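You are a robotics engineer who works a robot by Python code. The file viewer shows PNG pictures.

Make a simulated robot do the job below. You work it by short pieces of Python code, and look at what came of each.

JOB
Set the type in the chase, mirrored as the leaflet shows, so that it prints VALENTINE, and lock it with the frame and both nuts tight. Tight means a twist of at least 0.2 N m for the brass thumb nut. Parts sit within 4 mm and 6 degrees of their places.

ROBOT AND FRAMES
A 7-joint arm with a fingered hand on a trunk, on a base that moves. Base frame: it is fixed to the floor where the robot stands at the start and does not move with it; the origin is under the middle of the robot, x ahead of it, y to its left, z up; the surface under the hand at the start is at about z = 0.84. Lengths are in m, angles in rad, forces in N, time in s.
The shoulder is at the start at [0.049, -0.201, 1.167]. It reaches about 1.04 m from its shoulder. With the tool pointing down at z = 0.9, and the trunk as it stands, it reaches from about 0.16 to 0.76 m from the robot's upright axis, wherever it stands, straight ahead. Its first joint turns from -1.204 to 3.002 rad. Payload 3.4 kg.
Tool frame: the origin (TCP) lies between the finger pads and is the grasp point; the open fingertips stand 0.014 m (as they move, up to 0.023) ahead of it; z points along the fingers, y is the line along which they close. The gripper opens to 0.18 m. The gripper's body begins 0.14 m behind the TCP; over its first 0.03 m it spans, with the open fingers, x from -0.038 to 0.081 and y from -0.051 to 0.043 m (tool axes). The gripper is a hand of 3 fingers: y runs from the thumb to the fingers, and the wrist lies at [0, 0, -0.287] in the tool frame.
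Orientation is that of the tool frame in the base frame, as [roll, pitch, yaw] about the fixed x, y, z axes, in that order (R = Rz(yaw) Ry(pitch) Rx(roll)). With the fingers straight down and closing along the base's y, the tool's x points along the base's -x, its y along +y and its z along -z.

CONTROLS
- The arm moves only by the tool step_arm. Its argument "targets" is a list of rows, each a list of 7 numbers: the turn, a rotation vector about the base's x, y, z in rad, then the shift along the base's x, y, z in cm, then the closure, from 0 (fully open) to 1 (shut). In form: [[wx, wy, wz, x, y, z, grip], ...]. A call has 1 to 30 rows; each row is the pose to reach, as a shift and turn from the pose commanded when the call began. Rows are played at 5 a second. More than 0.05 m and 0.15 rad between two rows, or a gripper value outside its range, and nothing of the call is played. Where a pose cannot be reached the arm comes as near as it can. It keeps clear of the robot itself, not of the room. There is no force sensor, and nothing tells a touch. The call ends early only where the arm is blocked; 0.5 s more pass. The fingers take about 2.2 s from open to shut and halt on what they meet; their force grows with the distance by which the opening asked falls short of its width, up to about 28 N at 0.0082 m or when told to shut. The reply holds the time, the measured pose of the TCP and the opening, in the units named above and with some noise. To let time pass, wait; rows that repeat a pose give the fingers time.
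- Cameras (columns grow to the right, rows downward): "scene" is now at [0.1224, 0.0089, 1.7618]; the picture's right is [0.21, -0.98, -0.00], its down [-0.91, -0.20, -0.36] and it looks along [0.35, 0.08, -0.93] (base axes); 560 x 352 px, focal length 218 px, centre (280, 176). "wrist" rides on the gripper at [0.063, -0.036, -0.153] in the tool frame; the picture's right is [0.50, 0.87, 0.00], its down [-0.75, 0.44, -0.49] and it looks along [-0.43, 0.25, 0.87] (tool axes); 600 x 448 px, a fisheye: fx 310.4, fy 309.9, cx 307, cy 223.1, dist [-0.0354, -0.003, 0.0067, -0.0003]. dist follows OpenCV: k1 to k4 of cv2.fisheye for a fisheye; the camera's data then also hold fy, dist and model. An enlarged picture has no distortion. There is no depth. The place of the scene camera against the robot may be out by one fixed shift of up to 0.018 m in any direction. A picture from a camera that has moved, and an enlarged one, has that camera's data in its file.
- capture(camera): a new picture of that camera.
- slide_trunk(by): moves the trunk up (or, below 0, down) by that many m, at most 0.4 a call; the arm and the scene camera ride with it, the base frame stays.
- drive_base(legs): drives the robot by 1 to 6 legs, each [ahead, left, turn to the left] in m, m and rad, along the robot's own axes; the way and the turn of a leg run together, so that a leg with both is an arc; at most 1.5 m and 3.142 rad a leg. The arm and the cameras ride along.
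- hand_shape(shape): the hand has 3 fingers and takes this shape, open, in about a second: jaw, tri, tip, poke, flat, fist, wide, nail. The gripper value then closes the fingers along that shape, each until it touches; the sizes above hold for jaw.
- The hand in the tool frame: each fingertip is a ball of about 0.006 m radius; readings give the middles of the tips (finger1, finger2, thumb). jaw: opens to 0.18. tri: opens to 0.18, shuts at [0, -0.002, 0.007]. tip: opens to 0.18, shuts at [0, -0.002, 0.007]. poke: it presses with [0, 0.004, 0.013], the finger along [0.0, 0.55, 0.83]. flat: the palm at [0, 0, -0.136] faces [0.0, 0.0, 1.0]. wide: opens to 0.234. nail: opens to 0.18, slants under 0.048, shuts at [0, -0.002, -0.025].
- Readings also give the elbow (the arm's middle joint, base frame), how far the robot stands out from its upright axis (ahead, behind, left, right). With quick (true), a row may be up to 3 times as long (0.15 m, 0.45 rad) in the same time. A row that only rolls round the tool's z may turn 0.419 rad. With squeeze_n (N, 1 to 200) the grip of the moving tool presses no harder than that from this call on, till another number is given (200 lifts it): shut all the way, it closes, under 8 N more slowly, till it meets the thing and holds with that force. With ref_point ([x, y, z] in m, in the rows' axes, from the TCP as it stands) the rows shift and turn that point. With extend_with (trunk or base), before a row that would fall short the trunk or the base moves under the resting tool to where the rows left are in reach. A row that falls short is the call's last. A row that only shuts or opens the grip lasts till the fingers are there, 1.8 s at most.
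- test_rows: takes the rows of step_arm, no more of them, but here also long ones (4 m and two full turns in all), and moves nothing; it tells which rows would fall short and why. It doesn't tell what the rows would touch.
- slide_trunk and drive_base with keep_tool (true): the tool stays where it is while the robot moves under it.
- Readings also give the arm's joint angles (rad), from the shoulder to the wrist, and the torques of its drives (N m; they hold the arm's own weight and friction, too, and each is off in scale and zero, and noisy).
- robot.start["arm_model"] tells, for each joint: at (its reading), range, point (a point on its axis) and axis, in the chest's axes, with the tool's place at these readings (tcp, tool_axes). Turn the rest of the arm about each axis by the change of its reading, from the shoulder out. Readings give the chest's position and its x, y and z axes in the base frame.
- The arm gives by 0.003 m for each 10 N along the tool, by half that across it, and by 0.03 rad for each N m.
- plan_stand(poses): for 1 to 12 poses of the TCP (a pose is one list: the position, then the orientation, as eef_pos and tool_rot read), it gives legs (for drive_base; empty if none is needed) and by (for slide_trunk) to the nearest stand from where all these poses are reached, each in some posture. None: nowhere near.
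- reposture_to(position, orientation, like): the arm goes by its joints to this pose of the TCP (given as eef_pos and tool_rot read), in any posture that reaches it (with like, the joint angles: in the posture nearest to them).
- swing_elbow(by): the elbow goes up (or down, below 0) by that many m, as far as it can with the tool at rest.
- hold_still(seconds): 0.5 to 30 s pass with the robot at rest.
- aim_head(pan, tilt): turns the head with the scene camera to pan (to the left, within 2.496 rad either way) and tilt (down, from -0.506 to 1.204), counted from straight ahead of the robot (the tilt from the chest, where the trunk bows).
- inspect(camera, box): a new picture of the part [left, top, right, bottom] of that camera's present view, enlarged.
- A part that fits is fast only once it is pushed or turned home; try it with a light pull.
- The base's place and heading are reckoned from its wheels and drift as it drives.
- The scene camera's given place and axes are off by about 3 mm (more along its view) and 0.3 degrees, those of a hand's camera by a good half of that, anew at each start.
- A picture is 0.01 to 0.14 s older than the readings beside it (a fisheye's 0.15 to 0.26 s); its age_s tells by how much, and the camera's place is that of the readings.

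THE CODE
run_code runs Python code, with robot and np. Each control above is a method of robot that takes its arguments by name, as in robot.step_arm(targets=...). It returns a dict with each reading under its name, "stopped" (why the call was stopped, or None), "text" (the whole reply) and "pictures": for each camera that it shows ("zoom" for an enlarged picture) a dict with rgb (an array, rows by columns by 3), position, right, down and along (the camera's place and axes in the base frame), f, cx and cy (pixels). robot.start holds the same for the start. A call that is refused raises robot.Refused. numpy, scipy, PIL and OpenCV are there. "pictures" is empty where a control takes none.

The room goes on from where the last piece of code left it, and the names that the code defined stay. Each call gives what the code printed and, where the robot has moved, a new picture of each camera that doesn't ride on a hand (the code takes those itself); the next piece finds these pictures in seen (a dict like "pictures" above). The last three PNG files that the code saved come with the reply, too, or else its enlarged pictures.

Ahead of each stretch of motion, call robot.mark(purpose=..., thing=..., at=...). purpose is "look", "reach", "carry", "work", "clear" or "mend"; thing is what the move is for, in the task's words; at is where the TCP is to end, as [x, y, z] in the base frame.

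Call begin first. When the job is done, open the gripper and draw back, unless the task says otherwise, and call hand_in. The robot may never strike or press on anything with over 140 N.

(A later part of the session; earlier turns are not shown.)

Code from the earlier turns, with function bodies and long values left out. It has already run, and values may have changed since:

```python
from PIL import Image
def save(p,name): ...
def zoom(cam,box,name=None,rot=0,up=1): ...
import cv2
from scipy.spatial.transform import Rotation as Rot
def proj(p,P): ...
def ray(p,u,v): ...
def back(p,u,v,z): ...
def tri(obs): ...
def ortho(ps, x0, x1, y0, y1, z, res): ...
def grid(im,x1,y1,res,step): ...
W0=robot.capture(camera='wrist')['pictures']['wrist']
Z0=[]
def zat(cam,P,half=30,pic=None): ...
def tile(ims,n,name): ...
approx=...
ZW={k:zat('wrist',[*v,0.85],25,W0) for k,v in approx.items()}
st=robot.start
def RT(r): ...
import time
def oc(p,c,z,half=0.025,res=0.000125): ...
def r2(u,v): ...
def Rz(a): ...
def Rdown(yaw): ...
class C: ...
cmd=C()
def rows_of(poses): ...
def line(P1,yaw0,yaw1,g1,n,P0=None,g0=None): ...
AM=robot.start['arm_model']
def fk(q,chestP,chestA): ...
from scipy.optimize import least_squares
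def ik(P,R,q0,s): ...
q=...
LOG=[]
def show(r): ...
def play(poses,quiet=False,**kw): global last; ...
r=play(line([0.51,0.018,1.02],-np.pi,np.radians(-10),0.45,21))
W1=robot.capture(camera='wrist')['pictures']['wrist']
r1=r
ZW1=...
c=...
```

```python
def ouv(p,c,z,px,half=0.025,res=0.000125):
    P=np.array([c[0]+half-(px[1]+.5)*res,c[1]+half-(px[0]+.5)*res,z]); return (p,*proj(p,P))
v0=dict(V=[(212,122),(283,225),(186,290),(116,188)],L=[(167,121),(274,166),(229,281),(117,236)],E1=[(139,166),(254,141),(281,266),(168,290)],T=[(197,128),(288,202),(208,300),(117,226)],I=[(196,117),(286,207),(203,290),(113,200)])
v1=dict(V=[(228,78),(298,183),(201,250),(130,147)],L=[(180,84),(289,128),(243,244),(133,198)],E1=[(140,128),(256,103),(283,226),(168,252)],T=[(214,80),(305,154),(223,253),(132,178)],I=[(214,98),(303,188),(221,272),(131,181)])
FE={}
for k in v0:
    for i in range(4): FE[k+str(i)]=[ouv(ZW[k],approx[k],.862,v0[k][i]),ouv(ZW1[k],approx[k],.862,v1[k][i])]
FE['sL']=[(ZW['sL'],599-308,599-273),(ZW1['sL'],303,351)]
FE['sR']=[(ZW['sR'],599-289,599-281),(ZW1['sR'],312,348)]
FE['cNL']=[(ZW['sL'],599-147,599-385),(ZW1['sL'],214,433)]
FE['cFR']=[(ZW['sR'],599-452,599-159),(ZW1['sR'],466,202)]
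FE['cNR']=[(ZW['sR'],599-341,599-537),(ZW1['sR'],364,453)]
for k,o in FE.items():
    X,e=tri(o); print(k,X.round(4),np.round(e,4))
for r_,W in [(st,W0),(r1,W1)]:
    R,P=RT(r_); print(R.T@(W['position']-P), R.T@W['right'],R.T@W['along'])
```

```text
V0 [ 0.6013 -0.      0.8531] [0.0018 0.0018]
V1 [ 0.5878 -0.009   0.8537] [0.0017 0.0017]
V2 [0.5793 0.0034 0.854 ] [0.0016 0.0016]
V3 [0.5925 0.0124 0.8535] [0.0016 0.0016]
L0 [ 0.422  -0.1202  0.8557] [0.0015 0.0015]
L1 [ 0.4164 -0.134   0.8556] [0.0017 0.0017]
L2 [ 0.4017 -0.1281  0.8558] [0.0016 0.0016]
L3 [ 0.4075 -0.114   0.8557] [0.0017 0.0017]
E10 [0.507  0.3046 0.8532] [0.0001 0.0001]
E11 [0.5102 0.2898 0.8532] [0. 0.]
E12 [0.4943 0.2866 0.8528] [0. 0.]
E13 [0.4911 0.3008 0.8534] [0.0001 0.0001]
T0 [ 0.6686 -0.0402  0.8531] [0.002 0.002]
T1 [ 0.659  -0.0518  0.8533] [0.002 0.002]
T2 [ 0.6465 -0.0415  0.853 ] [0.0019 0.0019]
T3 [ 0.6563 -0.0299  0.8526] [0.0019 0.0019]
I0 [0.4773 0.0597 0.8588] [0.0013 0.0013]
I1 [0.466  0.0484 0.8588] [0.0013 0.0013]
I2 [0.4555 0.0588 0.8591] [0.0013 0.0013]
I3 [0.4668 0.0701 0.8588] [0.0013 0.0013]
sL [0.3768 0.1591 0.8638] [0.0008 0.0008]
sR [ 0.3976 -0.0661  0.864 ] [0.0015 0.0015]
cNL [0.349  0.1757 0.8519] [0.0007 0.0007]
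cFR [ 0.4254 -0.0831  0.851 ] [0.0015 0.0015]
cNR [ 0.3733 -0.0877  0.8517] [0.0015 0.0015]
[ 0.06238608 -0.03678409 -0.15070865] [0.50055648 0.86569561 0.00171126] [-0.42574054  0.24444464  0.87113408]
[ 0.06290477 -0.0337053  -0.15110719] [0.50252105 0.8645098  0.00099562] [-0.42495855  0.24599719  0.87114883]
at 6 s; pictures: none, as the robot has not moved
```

```python
def mosaic(W,x0=0.33,x1=0.70,y0=-0.25,y1=0.62,size=90,step=64,z=0.84):
    out=[]
    for u in range(20,600-size-10,step):
        for v in range(0,448-size+1,step):
            d=ray(W,u+size/2,v+size/2)
            if d[2]>-0.5: continue
            X=back(W,u+size/2,v+size/2,z)
            if x0-0.02<X[0]<x1+0.05 and y0<X[1]<y1: out.append(zoom('wrist',[u,v,u+size,v+size]))
    return out
Z1=mosaic(W1); print(len(Z1))
VIEWS=[dict(W=W0,Z=Z0,r=st,cmdP=np.array([0.4427,0.0305,1.0973])),dict(W=W1,Z=Z1,r=r1,cmdP=cmd.P.copy())]
def look(**kw):
    W=robot.capture(camera='wrist')['pictures']['wrist']; Z=mosaic(W,**kw)
    VIEWS.append(dict(W=W,Z=Z,r=last,cmdP=cmd.P.copy(),cmdR=cmd.R.copy())); return W
ps=line([0.590,0.002,0.925],cmd.yaw,np.radians(124),0.75,17)
print(robot.test_rows(targets=rows_of(ps))['text'])
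r=play(ps); cmd.yaw=np.radians(124)
W2=look(); save(W2,'a.png'); print(len(VIEWS[-1]['Z']))
R,P=RT(last); print(R.T@(W2['position']-P), R.T@W2['right'],R.T@W2['along'])
p=zoom('wrist',[230,110,390,270],'b.png',0,1.6)
p=zat('scene',[0.58,0,0.95],60); Image.fromarray(np.array(p['rgb']).astype(np.uint8)).resize((1120,704),Image.LANCZOS).save('c.png')
```

```text
29
every row is in reach
fingertips at the last pose, as now bent (base frame): [[0.585, 0.058, 0.917], [0.639, -0.021, 0.917], [0.542, -0.028, 0.917]]
t 9.7 stop None pos [0.588, 0.0035, 0.9254] rot [-3.135, -0.001, 2.166] w 0.0452 
 tips [[0.0248, 0.0148, 0.0068], [-0.025, 0.0141, 0.0069], [-0.0005, -0.0296, 0.0065]] 
 q [1.686, 0.361, -1.477, 1.349, -1.576, 1.681, -2.745] tq [28.33, -2.18, 9.45, -0.69, 0.89, -0.1, -0.12] 
 cmd [0.59  0.002 0.925] [ 3.142 -0.     2.164] 0.75 chest [0.034, -0.0032, 1.1692] elbow [0.4202, -0.3053, 1.1782]
33
[ 0.06045515 -0.03637744 -0.15230311] [4.98430020e-01 8.66971108e-01 7.82851414e-04] [-0.42703289  0.24469715  0.87047913]
at 10 s; pictures: scene, a.png, b.png, c.png
```

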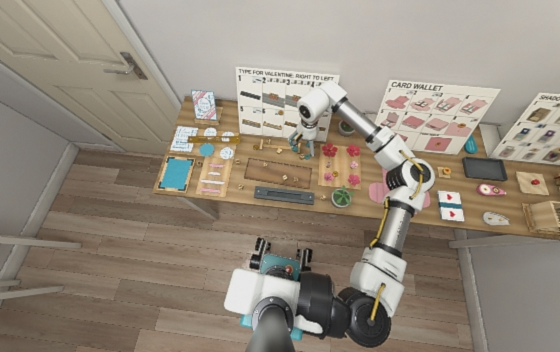

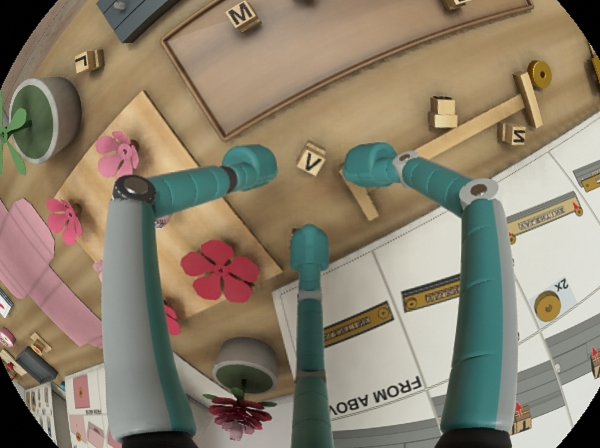

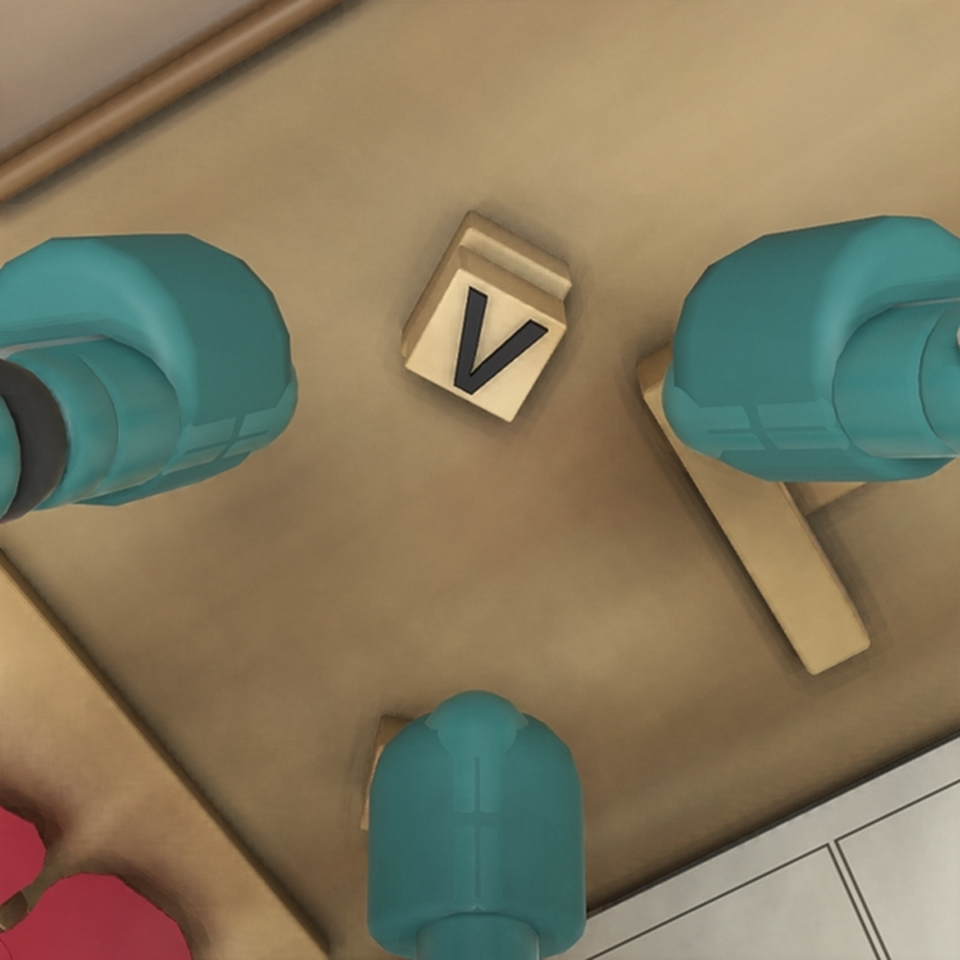

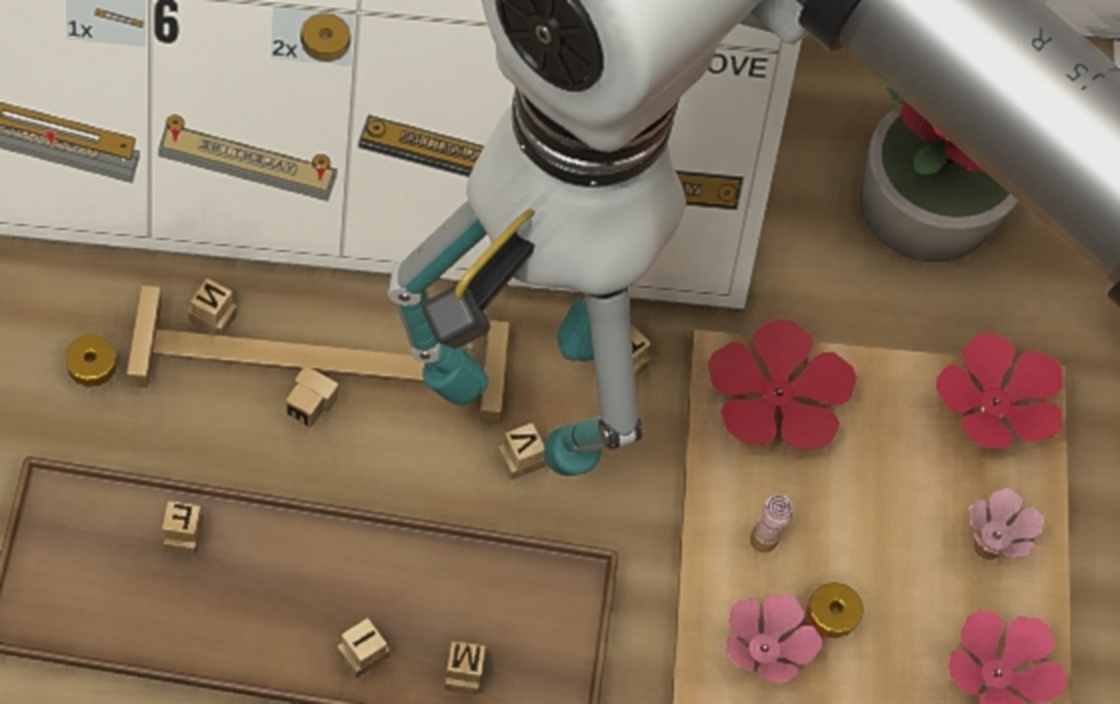

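```python
sift=cv2.SIFT_create(contrastThreshold=0.015)
OX0,OX1,OY0,OY1,OZ,ORES=0.32,0.80,-0.28,0.62,0.845,0.0003
def feats(V):
    im=ortho(V['Z'],OX0,OX1,OY0,OY1,OZ,ORES); V['ortho']=im
    hsv=cv2.cvtColor(im,cv2.COLOR_RGB2HSV)
    bad=((hsv[...,0]>75)&(hsv[...,0]<98)&(hsv[...,1]>90))|(im.sum(2)==0)
    m=(cv2.dilate(bad.astype(np.uint8),np.ones((13,13)))==0).astype(np.uint8)
    g=cv2.cvtColor(im,cv2.COLOR_RGB2GRAY)
    kp,de=sift.detectAndCompute(g,m)
    uv=np.array([k.pt for k in kp])-0.25
    P=np.c_[OX1-(uv[:,1]+.5)*ORES,OY1-(uv[:,0]+.5)*ORES,np.full(len(uv),OZ)]
    d=P-V['W']['position']; d/=np.linalg.norm(d,axis=1)[:,None]
    V['d']=d; V['de']=de; V['P']=P; V['sz']=np.array([k.size for k in kp]); V['ang']=np.array([k.angle for k in kp])
def match(A,B):
    ms=cv2.BFMatcher().knnMatch(A['de'],B['de'],k=2); out=[]
    for m,n in ms:
        i,j=m.queryIdx,m.trainIdx
        if m.distance<0.75*n.distance and np.linalg.norm(A['P'][i]-B['P'][j])<0.06 and A['sz'][i]<14 and abs((A['ang'][i]-B['ang'][j]+180)%360-180)<20:
            nn=np.cross(A['d'][i],B['d'][j]); e=(B['W']['position']-A['W']['position'])@nn/np.linalg.norm(nn)
            if abs(e)<0.007: out.append((i,j))
    return np.array(out)
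t0=time.time()
for V in VIEWS: feats(V); print(len(V['d']))
MT={}
for a in range(3):
    for b in range(a+1,3): MT[a,b]=match(VIEWS[a],VIEWS[b]); print(a,b,len(MT[a,b]))
print(time.time()-t0)
Image.fromarray(VIEWS[2]['ortho']).resize((1500,800)).save('a.png')
Image.fromarray(VIEWS[1]['ortho']).resize((1500,800)).save('b.png')
```

```text
7264
4538
2577
0 1 245
0 2 184
1 2 149
114.45338845252991
at 10 s; pictures: a.png, b.png
```

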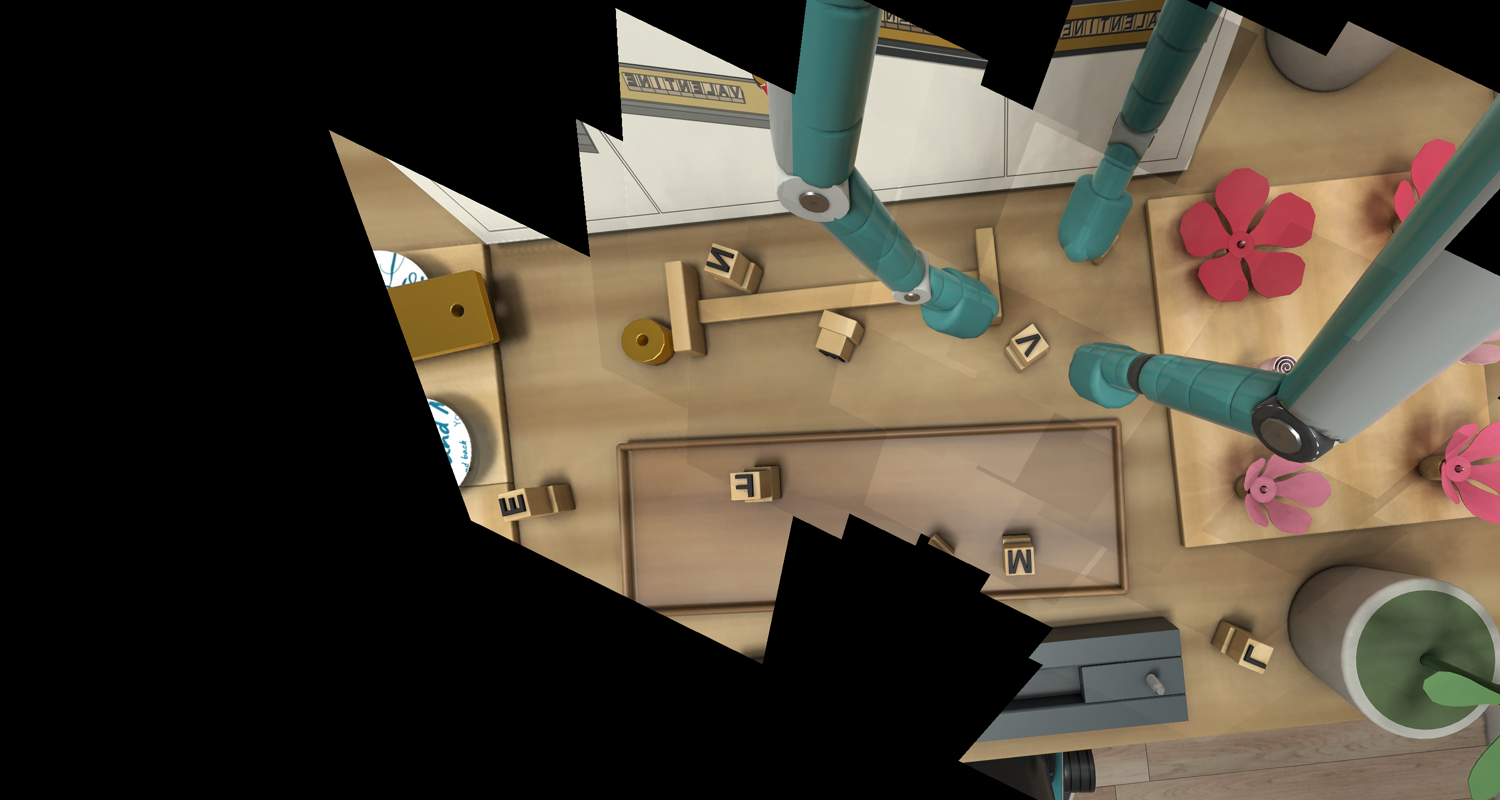

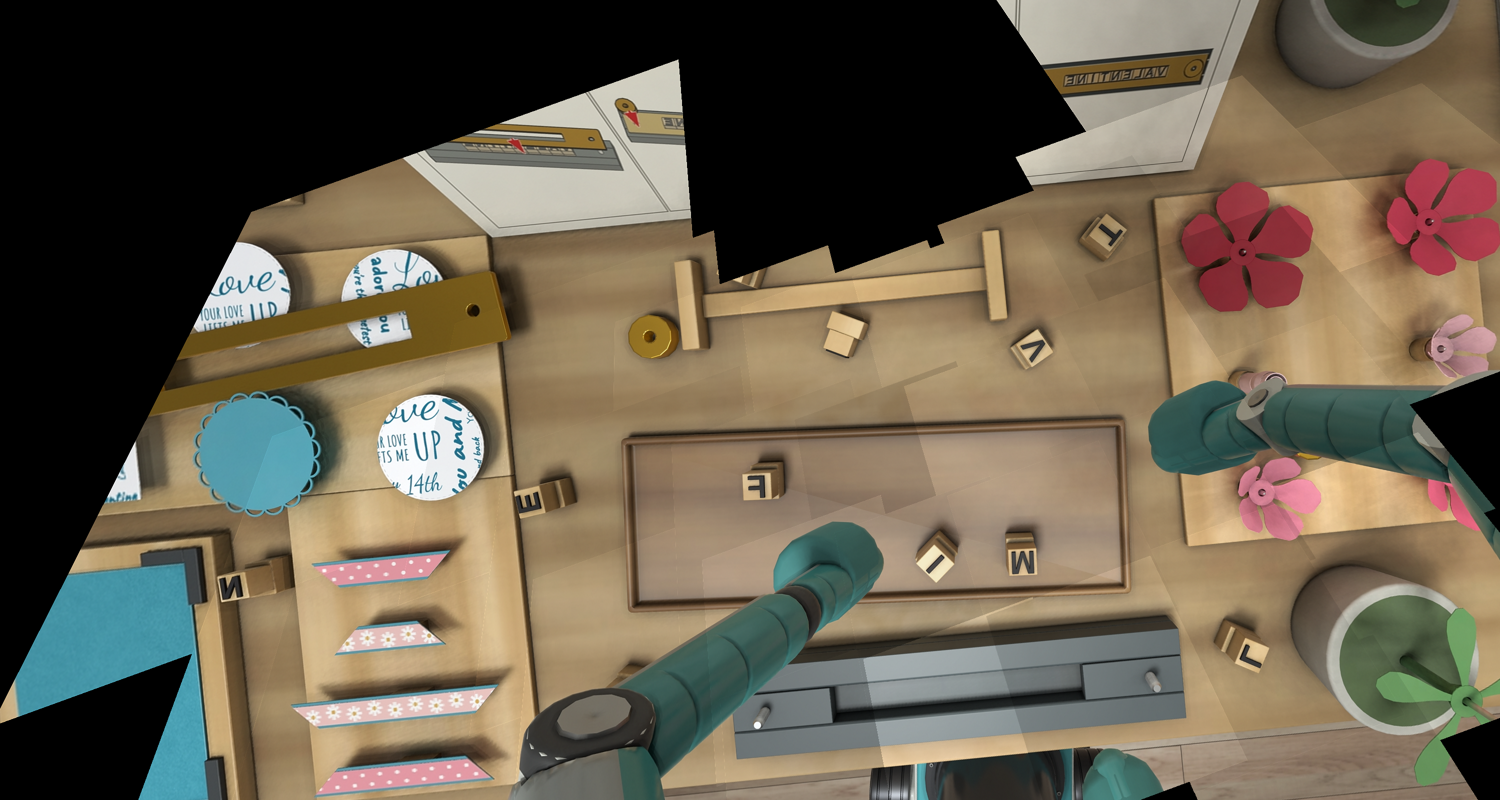

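```python
def ortho(ps,x0,x1,y0,y1,z,res):
    nx=int(round((x1-x0)/res)); ny=int(round((y1-y0)/res))
    out=np.zeros((nx,ny,3),np.uint8); best=np.full((nx,ny),-1.,np.float32)
    for p in ps:
        h,w=p['rgb'].shape[:2]; i0,i1,j0,j1=0,nx,0,ny
        if p.get('model')!='fisheye':
            cs=[(0,0),(w,0),(w,h),(0,h)]
            if all(ray(p,*c)[2]<-0.05 for c in cs):
                B=np.array([back(p,*c,z) for c in cs])
                i0=max(0,int((x1-B[:,0].max())/res)); i1=min(nx,int((x1-B[:,0].min())/res)+1); j0=max(0,int((y1-B[:,1].max())/res)); j1=min(ny,int((y1-B[:,1].min())/res)+1)
        if i1<=i0 or j1<=j0: continue
        X,Y=np.meshgrid(x1-(np.arange(i0,i1)+.5)*res,y1-(np.arange(j0,j1)+.5)*res,indexing='ij'); P=np.stack([X,Y,np.full_like(X,z)],-1)
        uv=proj(p,P).astype(np.float32)
        im=cv2.remap(np.asarray(p['rgb']).astype(np.uint8),uv[...,0],uv[...,1],cv2.INTER_CUBIC)
        m=np.minimum(np.minimum(uv[...,0],w-1-uv[...,0]),np.minimum(uv[...,1],h-1-uv[...,1]))
        sc=np.where(m>0,1+m*1e-3,-1); sel=sc>best[i0:i1,j0:j1]; out[i0:i1,j0:j1][sel]=im[sel]; best[i0:i1,j0:j1][sel]=sc[sel]
    return out
def camA(W):
    A=np.stack([W['right'],W['down'],W['along']],1); u,s,vt=np.linalg.svd(A); return u@vt
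def tracks(MT):
    par={}
    def f(a):
        while par.setdefault(a,a)!=a: a=par[a]
        return a
    for (a,b),m in MT.items():
        for i,j in m: par[f((a,i))]=f((b,j))
    G={}
    for k in list(par): G.setdefault(f(k),[]).append(k)
    return [g for g in G.values() if len(set(v for v,_ in g))==len(g)]
def BA(sp=0.0005,sr=0.001):
    TR=tracks(MT); nv=len(VIEWS)
    ti=np.array([t for t,g in enumerate(TR) for _ in g]); vi=np.array([v for g in TR for v,_ in g]); D=np.array([VIEWS[v]['d'][i] for g in TR for v,i in g])
    As=np.array([camA(V['W']) for V in VIEWS]); Cs=np.array([V['W']['position'] for V in VIEWS])
    Dc=np.einsum('nji,nj->ni',As[vi],D)
    def cams(x):
        dv=x[6:].reshape(nv,6)
        A=Rot.from_rotvec(dv[:,3:]).as_matrix()@As@Rot.from_rotvec(x[3:6]).as_matrix(); c=Cs+As@x[:3]+dv[:,:3]; return A,c
    def pts(x):
        A,c=cams(x); d=np.einsum('nij,nj->ni',A[vi],Dc); M=np.eye(3)-d[:,:,None]*d[:,None,:]
        AA=np.zeros((len(TR),3,3)); bb=np.zeros((len(TR),3)); np.add.at(AA,ti,M); np.add.at(bb,ti,np.einsum('nij,nj->ni',M,c[vi]))
        X=np.linalg.solve(AA+1e-12*np.eye(3),bb[...,None])[...,0]; e=np.einsum('nij,nj->ni',M,X[ti]-c[vi]); return X,e
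    def f(x):
        X,e=pts(x); e=e/0.0001; n2=(e**2).sum(1,keepdims=True); e=e*np.sqrt(np.log1p(n2+1e-9)/(n2+1e-9))
        dv=x[6:].reshape(nv,6)
        return np.r_[e.ravel(),x[:3]/0.002,x[3:6]/0.003,(dv[:,:3]/sp).ravel(),(dv[:,3:]/sr).ravel()]
    s=least_squares(f,np.zeros(6+6*nv),x_scale=0.001); X,e=pts(s.x)
    print('mount',(s.x[:6]*1000).round(2),'cost',round(s.cost,1),'med res mm',np.median(np.linalg.norm(e,axis=1))*1000); print((s.x[6:].reshape(nv,6)*1000).round(2))
    return s.x,cams(s.x),X
for sp,sr in [(1e-5,1e-5),(0.001,0.002)]:
    xs,(BAA,BAC),BX=BA(sp,sr)
```

```text
mount [-2.06  0.25 -0.46 -5.43  0.66  0.26] cost 1032.6 med res mm 0.15037600906066848
[[ 0.01  0.    0.01  0.   -0.   -0.  ]
 [-0.   -0.   -0.01 -0.   -0.    0.  ]
 [-0.01  0.   -0.    0.    0.   -0.  ]]
mount [-2.02  0.79  0.41 -2.63 -0.22  0.88] cost 289.2 med res mm 0.04244852215932126
[[ 1.14 -0.44 -0.31  0.54 -1.38  3.16]
 [-0.37 -0.32 -0.38 -0.86  0.07  2.4 ]
 [-0.78  0.73  0.69 -0.11  0.8  -5.93]]
at 10 s; pictures: none, as the robot has not moved
```

```python
def withpose(p,A,c):
    q=dict(p); q['position']=np.array(c); q['right'],q['down'],q['along']=A[:,0],A[:,1],A[:,2]; return q
def cv_(p,i): return withpose(p,BAA[i],BAC[i])
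for k,o in FE.items():
    X,e=tri([(cv_(p,i),u,v) for i,(p,u,v) in enumerate(o)]); print(k,X.round(4),np.round(e,4))
MOUNT=xs[:6].copy()
def cor(p):
    A=camA(p); return withpose(p,A@Rot.from_rotvec(MOUNT[3:]).as_matrix(),p['position']+A@MOUNT[:3])
# heights histogram
sel=(BX[:,0]>0.33)&(BX[:,0]<0.66)
print(np.histogram(BX[sel,2],np.arange(0.82,0.87,0.002)))
# fingertips close-ups
R2,P2=RT(last); ims=[]; FT2=[]
for t in last['fingertips']:
    p=zat('wrist',P2+R2@np.array(t),25,W2); FT2.append(p); ims.append(np.array(p['rgb']).astype(np.uint8))
tile(ims,2,'a.png')
for V in VIEWS:
    R,P=RT(V['r']); A=camA(V['W']); print(Rot.from_matrix(R.T@A).as_rotvec().round(4), (R.T@(V['W']['position']-P)).round(4))
```

```text
V0 [5.982e-01 8.000e-04 8.656e-01] [0.0001 0.0001]
V1 [ 0.5853 -0.0079  0.8658] [0. 0.]
V2 [0.577  0.004  0.8662] [0. 0.]
V3 [0.5897 0.0128 0.8661] [0. 0.]
L0 [ 0.4248 -0.1164  0.8659] [0.0002 0.0002]
L1 [ 0.4193 -0.1298  0.8659] [0. 0.]
L2 [ 0.4051 -0.1241  0.8661] [0.0001 0.0001]
L3 [ 0.4107 -0.1105  0.8659] [0. 0.]
E10 [0.5068 0.2945 0.8656] [0.0001 0.0001]
E11 [0.5099 0.2802 0.8657] [0.0001 0.0001]
E12 [0.4946 0.2773 0.8651] [0. 0.]
E13 [0.4915 0.2911 0.8655] [0. 0.]
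T0 [ 0.6632 -0.0379  0.8656] [0.0001 0.0001]
T1 [ 0.6541 -0.0492  0.8654] [0.0001 0.0001]
T2 [ 0.642  -0.0392  0.8653] [0. 0.]
T3 [ 0.6512 -0.0279  0.8652] [0. 0.]
I0 [0.4785 0.0583 0.8698] [0. 0.]
I1 [0.4675 0.0474 0.8697] [0. 0.]
I2 [0.4573 0.0574 0.8698] [0. 0.]
I3 [0.4684 0.0684 0.8697] [0.0001 0.0001]
sL [0.3807 0.1548 0.8736] [0. 0.]
sR [ 0.401  -0.0639  0.8738] [0.0001 0.0001]
cNL [0.3536 0.1709 0.8619] [0.0001 0.0001]
cFR [ 0.4281 -0.0803  0.8615] [0.0001 0.0001]
cNR [ 0.3774 -0.085   0.862 ] [0.0001 0.0001]
(array([ 0,  0,  1,  0,  0,  0,  0,  1,  1,  0,  1,  6,  5, 10,  6,  3,  7,
        4,  4,  7, 80, 11, 21, 42, 15]), array([0.82 , 0.822, 0.824, 0.826, 0.828, 0.83 , 0.832, 0.834, 0.836,
       0.838, 0.84 , 0.842, 0.844, 0.846, 0.848, 0.85 , 0.852, 0.854,
       0.856, 0.858, 0.86 , 0.862, 0.864, 0.866, 0.868, 0.87 ]))
[-0.4642 -0.2698  1.0222] [ 0.0624 -0.0368 -0.1507]
[-0.4648 -0.2686  1.0201] [ 0.0629 -0.0337 -0.1511]
[-0.4657 -0.2704  1.0247] [ 0.0605 -0.0364 -0.1523]
at 10 s; pictures: a.png
```

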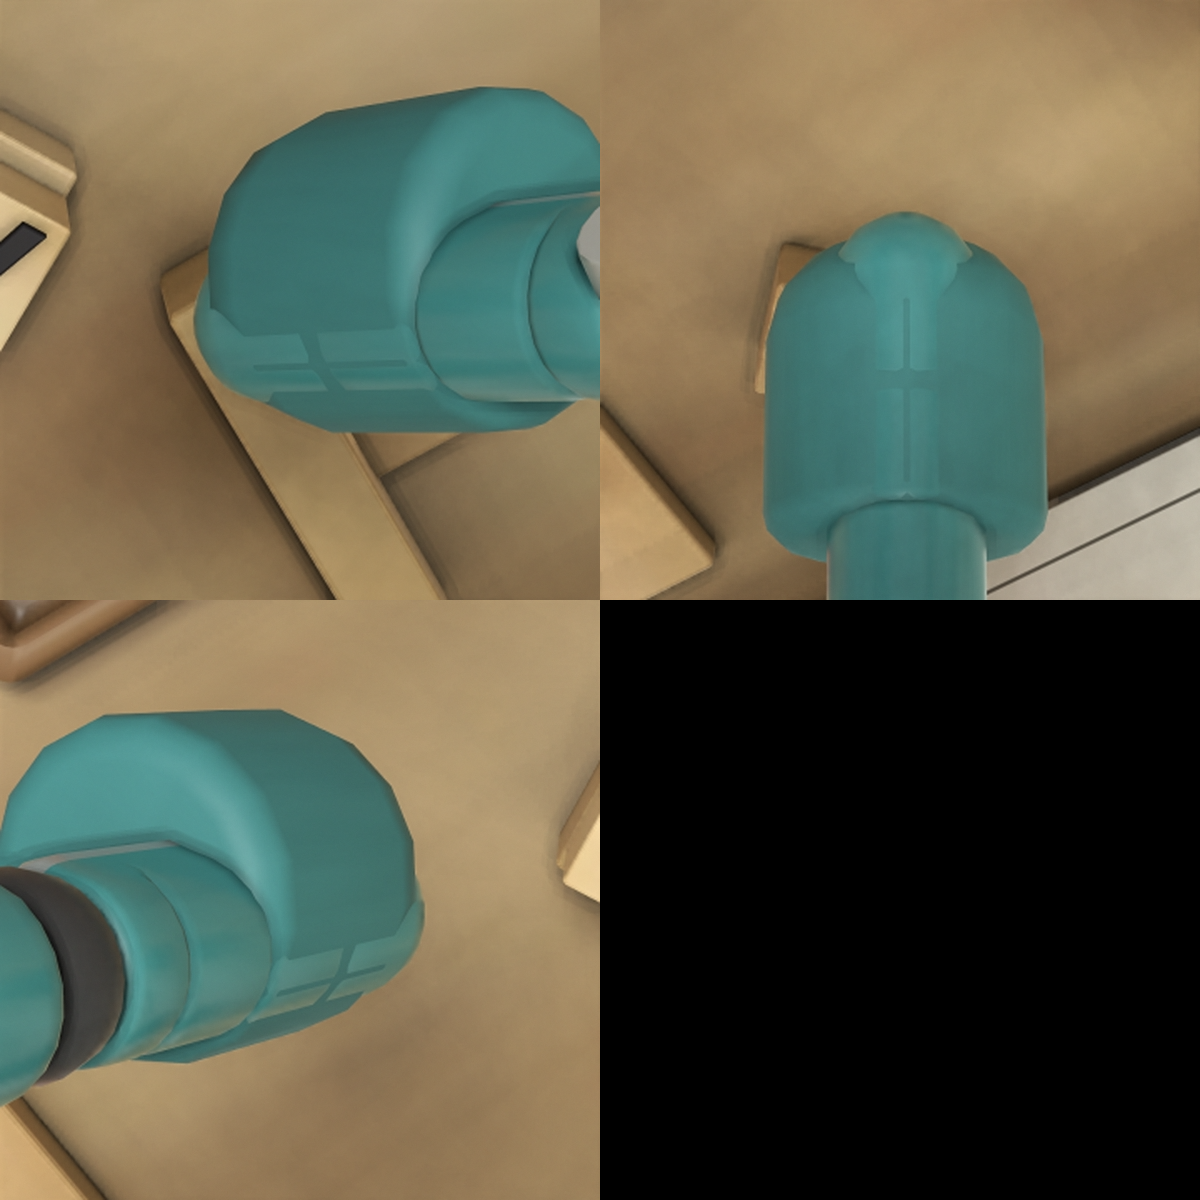

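```python
def teal(im):
    im=np.asarray(im).astype(np.float32); return (im[...,1]+im[...,2])/2-im[...,0]
def outline(p,box):
    m=(cv2.GaussianBlur(teal(p['rgb']),(0,0),0.8)>12).astype(np.uint8)
    cs,_=cv2.findContours(m,cv2.RETR_LIST,cv2.CHAIN_APPROX_NONE); c=np.vstack([x[:,0] for x in cs if len(x)>200])
    s=(c[:,0]>=box[0])&(c[:,0]<=box[2])&(c[:,1]>=box[1])&(c[:,1]<=box[3]); return c[s]
boxes=[(190,290,255,402),(848,205,965,245),(370,305,430,395)]; boxes[1]=(248,205,365,245)
W2A=camA(W2); OUT=[]; ims=[]
for p,b in zip(FT2,boxes):
    c=outline(p,b); D=np.array([ray(p,*x) for x in c]); OUT.append(D@W2A)
    # cone fit
    n=np.linalg.lstsq(D@W2A,np.ones(len(D)),rcond=None)[0]; ca=1/np.linalg.norm(n); n*=ca
    print(n.round(4),'halfangle',np.arccos(ca).round(4),'dist if 6mm',0.006/np.sin(np.arccos(ca)))
    im=np.array(p['rgb']).astype(np.uint8).copy(); im[c[:,1],c[:,0]]=(255,0,0); ims.append(im)
NA=Rot.from_rotvec([-0.4649,-0.2696,1.0223]).as_matrix(); NC=np.array([0.0629,-0.0363,-0.153])
rr=0.006+0.09*0.25+0.0003
TP=np.array([[rr*.866,rr*.5,.007],[-rr*.866,rr*.5,.007],[0,-rr,.007]]); print(TP,last['fingertips'])
def f(x):
    A=NA@Rot.from_rotvec(x[3:6]).as_matrix(); c=NC+NA@x[:3]; e=[]
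    for D,t in zip(OUT,TP):
        e.append((np.linalg.norm(np.cross(D@A.T,t-c),axis=1)-x[6])/0.0001/np.sqrt(len(D)/4))
    return np.r_[np.concatenate(e),x[:3]/0.002,x[3:6]/0.003,(x[6]-0.006)/0.001]
s=least_squares(f,np.r_[np.zeros(6),0.006],x_scale=0.001); print((s.x*1000).round(2),s.cost)
A=NA@Rot.from_rotvec(s.x[3:6]).as_matrix(); c=NC+NA@s.x[:3]
for p,t,im in zip(FT2,TP,ims):
    q=withpose(p,A,c); uv=proj(q,t); cv2.circle(im,tuple(int(round(a)) for a in uv),int(s.x[6]*p['f']/((t-c)@A[:,2])),(255,255,0),1)
tile(ims,2,'a.png')
```

```text
[ 0.1498 -0.1649  0.9749] halfangle 0.035 dist if 6mm 0.1715482015929478
[0.0085 0.0357 0.9993] halfangle 0.0318 dist if 6mm 0.18874370226350248
[-0.1281 -0.1675  0.9775] halfangle 0.0337 dist if 6mm 0.17795974067534095
[[ 0.0249408  0.0144     0.007    ]
 [-0.0249408  0.0144     0.007    ]
 [ 0.        -0.0288     0.007    ]] [[0.0248, 0.0148, 0.0068], [-0.025, 0.0141, 0.0069], [-0.0005, -0.0296, 0.0065]]
[-1.52  0.98 -1.63 -4.49  0.   -5.18  6.97] 16.189558220945138
at 10 s; pictures: a.png
```

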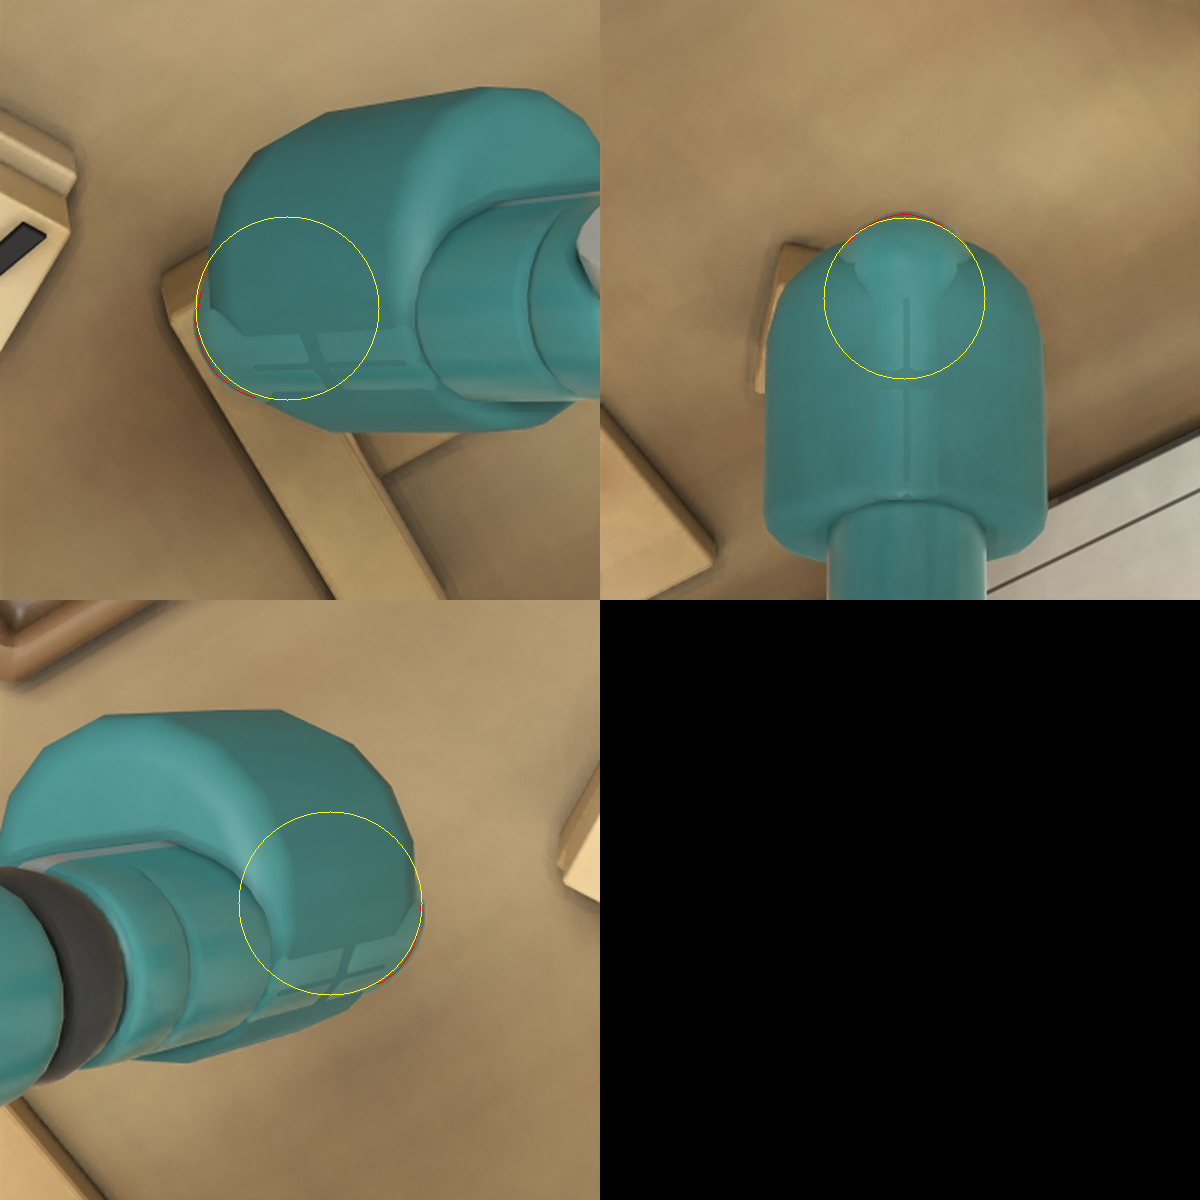

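```python
from scipy.ndimage import map_coordinates
def f(x):
    A=NA@Rot.from_rotvec(x[3:6]).as_matrix(); c=NC+NA@x[:3]; e=[]
    for D,t in zip(OUT,TP):
        t=t*np.array([1+x[7]/rr,1+x[7]/rr,1])+[0,0,x[8]]
        e.append((np.linalg.norm(np.cross(D@A.T,t-c),axis=1)-x[6])/0.0001/np.sqrt(len(D)/4))
    return np.r_[np.concatenate(e),(x[:3]-MOUNT[:3])/[0.0007,0.0007,0.0015],(x[3:6]-MOUNT[3:])/0.002,(x[6]-0.006)/0.001,x[7]/0.002,x[8]/0.001]
s=least_squares(f,np.r_[np.zeros(6),0.006,0,0],x_scale=0.001); print((s.x*1000).round(2),s.cost)
CA=NA@Rot.from_rotvec(s.x[3:6]).as_matrix(); CC=NC+NA@s.x[:3]; print(CC)
def intool(p): return withpose(p,CA,CC)
# generic edge fitter
def box_edges(lo,hi):
    E=[]
    for ax in range(3):
        o=[a for a in range(3) if a!=ax]
        for s0 in (lo,hi):
            for s1 in (lo,hi):
                a=np.zeros(3);b=np.zeros(3);a[ax]=lo[ax];b[ax]=hi[ax];a[o[0]]=b[o[0]]=s0[o[0]];a[o[1]]=b[o[1]]=s1[o[1]];E.append((a,b))
    return E
def occl(X,c,boxes,eps=0.0002):
    d=c-X; bad=np.zeros(len(X),bool)
    for lo,hi in boxes:
        lo=np.array(lo)+eps;hi=np.array(hi)-eps
        with np.errstate(divide='ignore',invalid='ignore'):
            t1=(lo-X)/d;t2=(hi-X)/d
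        tn=np.minimum(t1,t2).max(1);tf=np.maximum(t1,t2).min(1); bad|=(tn<tf)&(tf>0)&(tn<1)
    return bad
DIM=dict(w=0.0156,hv=0.0146,fv=0.0196,fh=0.010,H=0.023)
def block_model(D=None):
    # block frame: x = letter up, y = left, z = up, origin at the middle of the top face
    D=D or DIM; w,hv,fv,fh,H=[D[k] for k in ['w','hv','fv','fh','H']]
    head=([-hv/2,-w/2,-H+fh],[hv/2,w/2,0]); foot=([-fv/2,-w/2,-H],[fv/2,w/2,-H+fh])
    E=[e for e in box_edges(*head) if not (e[0][2]==e[1][2]==head[0][2] and e[0][0]!=e[1][0])]
    for a,b in box_edges(*foot):
        if a[2]==b[2]==foot[1][2] and a[0]!=b[0]: continue
        E.append((a,b))
    return E,[head,foot]
def samp(E,n=12):
    s=np.linspace(0.12,0.88,n)
    X=np.concatenate([a+(b-a)*s[:,None] for a,b in E]); T=np.concatenate([np.tile((b-a)/np.linalg.norm(b-a),(n,1)) for a,b in E]); return X,T
def prep(p):
    if 'gx' not in p:
        im=np.asarray(p['rgb']).astype(np.float32); g=cv2.GaussianBlur(np.log(im+20),(0,0),1.0)
        p['gx']=cv2.Sobel(g,cv2.CV_32F,1,0)/8; p['gy']=cv2.Sobel(g,cv2.CV_32F,0,1)/8
        hsv=cv2.cvtColor(np.asarray(p['rgb']).astype(np.uint8),cv2.COLOR_RGB2HSV)
        p['teal']=cv2.dilate(((hsv[...,0]>75)&(hsv[...,0]<100)&(hsv[...,1]>85)).astype(np.uint8),np.ones((9,9)))>0
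        p['dark']=cv2.dilate(((hsv[...,2]<85)&(hsv[...,1]<70)).astype(np.uint8),np.ones((7,7)))>0
    return p
def search(p,X,T,rad,nodark=True,thr=0.008):
    prep(p); uv=proj(p,X); t=proj(p,X+T*1e-4)-uv; L=np.linalg.norm(t,axis=1); t/=L[:,None]; n=np.c_[-t[:,1],t[:,0]]
    ks=np.arange(-rad,rad+.01,0.5); h,w=p['gx'].shape[:2]; G=0
    for off in (-2,0,2):
        Q=uv[:,None,:]+ks[None,:,None]*n[:,None,:]+off*t[:,None,:]
        G=G+np.stack([map_coordinates(p['gx'][...,c],[Q[...,1],Q[...,0]],order=1)*n[:,0:1]+map_coordinates(p['gy'][...,c],[Q[...,1],Q[...,0]],order=1)*n[:,1:2] for c in range(3)],-1)/3
    Q=uv[:,None,:]+ks[None,:,None]*n[:,None,:]
    G=np.linalg.norm(G,axis=-1); iy=np.clip(Q[...,1].round().astype(int),0,h-1); ix=np.clip(Q[...,0].round().astype(int),0,w-1)
    m=p['teal'][iy,ix]|(p['dark'][iy,ix] if nodark else False); G=np.where(m,0,G)
    Gw=G*np.exp(-0.5*(ks/rad)**2); k=Gw.argmax(1); g=G[np.arange(len(X)),k]
    ok=(g>thr)&(uv[:,0]>4)&(uv[:,0]<w-5)&(uv[:,1]>4)&(uv[:,1]<h-5)&(~m[:,len(ks)//2])&(k>0)&(k<len(ks)-1)
    return uv+ks[k][:,None]*n,n,ok,np.minimum(g/0.04,1)
def efit(items,x0,prior,rads=(10,6,4,3),nodark=True,ns=12):
    # items: list of (picture, fn) ; fn(x)->(edges,boxes,R,t)
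    x=np.array(x0,float)
    for rad in rads:
        obs=[]
        for p,fn in items:
            E,B,R,t=fn(x); X,T=samp(E,ns); vis=~occl(X,R.T@(p['position']-t),B)
            q,n,ok,wt=search(p,X@R.T+t,T@R.T,rad,nodark); ok&=vis; obs.append((q[ok],n[ok],ok,wt[ok]))
        def f(x):
            e=[]
            for (p,fn),(q,n,ok,wt) in zip(items,obs):
                E,B,R,t=fn(x); X,T=samp(E,ns); r=((proj(p,X[ok]@R.T+t)-q)*n).sum(1)/(rad/3); e.append(np.sign(r)*np.sqrt(np.log1p(r*r))*np.sqrt(wt))
            return np.r_[np.concatenate(e),prior(x)]
        s=least_squares(f,x,x_scale='jac'); x=s.x
    efit.n=sum(len(o[0]) for o in obs); efit.rms=np.sqrt(2*s.cost/max(efit.n,1))
    return x
def draw(p,models,col=(255,0,0),im=None,up=1):
    if im is None: im=cv2.resize(np.array(p['rgb']).astype(np.uint8),None,fx=up,fy=up,interpolation=cv2.INTER_CUBIC)
    for E,B,R,t in models:
        X,T=samp(E,14); vis=~occl(X,R.T@(p['position']-t),B)
        for u,v in (proj(p,X[vis]@R.T+t)+.5)*up-.5:
            if abs(u)<5000 and abs(v)<5000: cv2.circle(im,(int(round(u)),int(round(v))),1,col,-1)
    return im
ZW2={k:zat('wrist',[*approx[k],0.855],25,W2) for k in ['V','E2','N1','nut1','F','M','L','E1']}
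ks=['V','L','E1','T']; init=dict(V=(0.5875,0.0024,124),L=(0.415,-0.1202,-112),E1=(0.5007,0.2858,-78),T=(0.6526,-0.0385,-129))
items=[]
def mk(i):
    def fn(x):
        E,B=block_model(dict(w=x[0],hv=x[1],fv=x[2],fh=x[3],H=x[4])); return E,B,Rz(x[8+3*i]),np.array([x[6+3*i],x[7+3*i],x[5]])
    return fn
for i,k in enumerate(ks):
    for vi,Z in enumerate([ZW,ZW1,ZW2]):
        if k in Z: items.append((cv_(Z[k],vi),mk(i)))
x0=[0.0156,0.0146,0.0196,0.010,0.024,0.8657]+[a for k in ks for a in (init[k][0],init[k][1],np.radians(init[k][2]))]
x=efit(items,x0,lambda x:[],rads=(8,5,3,3)); print(x.round(5),efit.n,efit.rms)
def crop(im,p,P,h=150):
    u,v=proj(p,P); return cv2.getRectSubPix(im,(2*h,2*h),(int(u),int(v)))
tile([crop(draw(p,[fn(x)]),p,fn(x)[3]-[0,0,0.01]) for p,fn in items],4,'a.png')
```

```text
[-1.68  0.79  0.71 -4.73  0.84 -2.56  6.56 -0.76 -0.12] 15.751168830659937
[ 0.06116346 -0.03723265 -0.15276582]
[ 0.01562  0.01472  0.01965  0.01019  0.02185  0.86581  0.58764  0.00252
  2.17449  0.41504 -0.12015 -1.9775   0.50069  0.28554 -1.3347   0.65246
 -0.03845 -2.24271] 1815 0.6502330330098932
at 10 s; pictures: a.png
```

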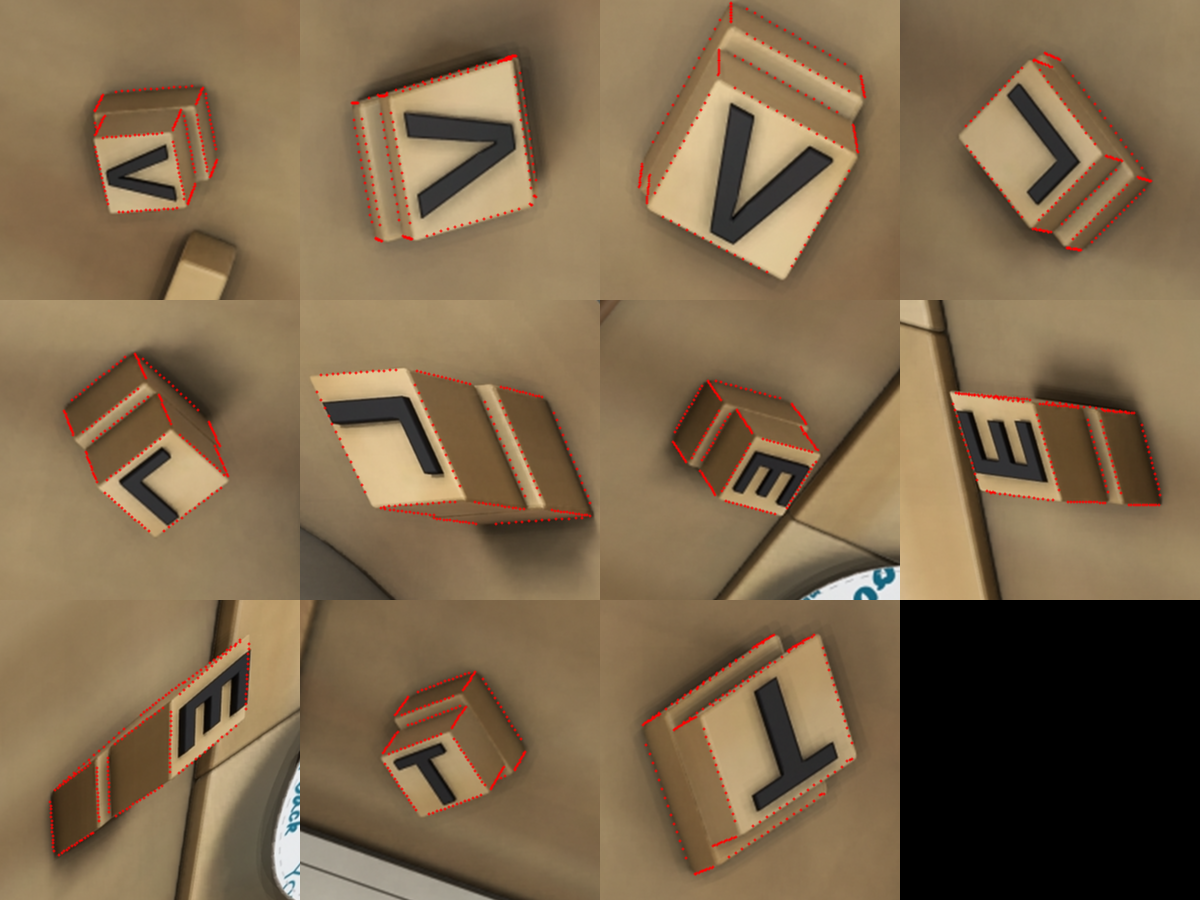

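```python
DIM=dict(w=0.01562,hv=0.01472,fv=0.01965,fh=0.01019,H=0.02185); ZT=0.8439; ZTOP=0.8658
BL={k:(x[6+3*i],x[7+3*i],x[8+3*i]) for i,k in enumerate(ks)}
def sideview(p,ang=30,res=0.00015):
    q=intool(p); e=np.array([np.cos(np.radians(ang)),np.sin(np.radians(ang)),0])
    rs=np.arange(-0.01,0.12,res); zs=np.arange(-0.09,0.035,res); Zg,Rg=np.meshgrid(zs,rs,indexing='ij')
    P=Rg[...,None]*e+Zg[...,None]*np.array([0,0,1.]); uv=proj(q,P).astype(np.float32)
    im=cv2.remap(np.asarray(p['rgb']).astype(np.uint8),uv[...,0],uv[...,1],cv2.INTER_CUBIC)
    for z in np.arange(-0.08,0.031,0.01):
        y=int((z+0.09)/res); cv2.line(im,(0,y),(im.shape[1],y),(255,255,0),1); cv2.putText(im,'%d'%round(z*1000),(2,y-2),0,0.5,(255,0,0),1)
    for r_ in np.arange(0,0.111,0.01):
        xx=int((r_+0.01)/res); cv2.line(im,(xx,0),(xx,im.shape[0]),(255,255,0),1); cv2.putText(im,'%d'%round(r_*1000),(xx+2,14),0,0.5,(255,0,0),1)
    return im
p=zoom('wrist',[320,80,530,290]); Image.fromarray(sideview(p)).save('a.png')
Image.fromarray(sideview(W0)).save('b.png')
p=zat('scene',[0.58,0.0,0.94],35); Image.fromarray(np.array(p['rgb']).astype(np.uint8)).resize((1120,704),Image.LANCZOS).save('c.png')
```

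```text
at 10 s; pictures: a.png, b.png, c.png
```

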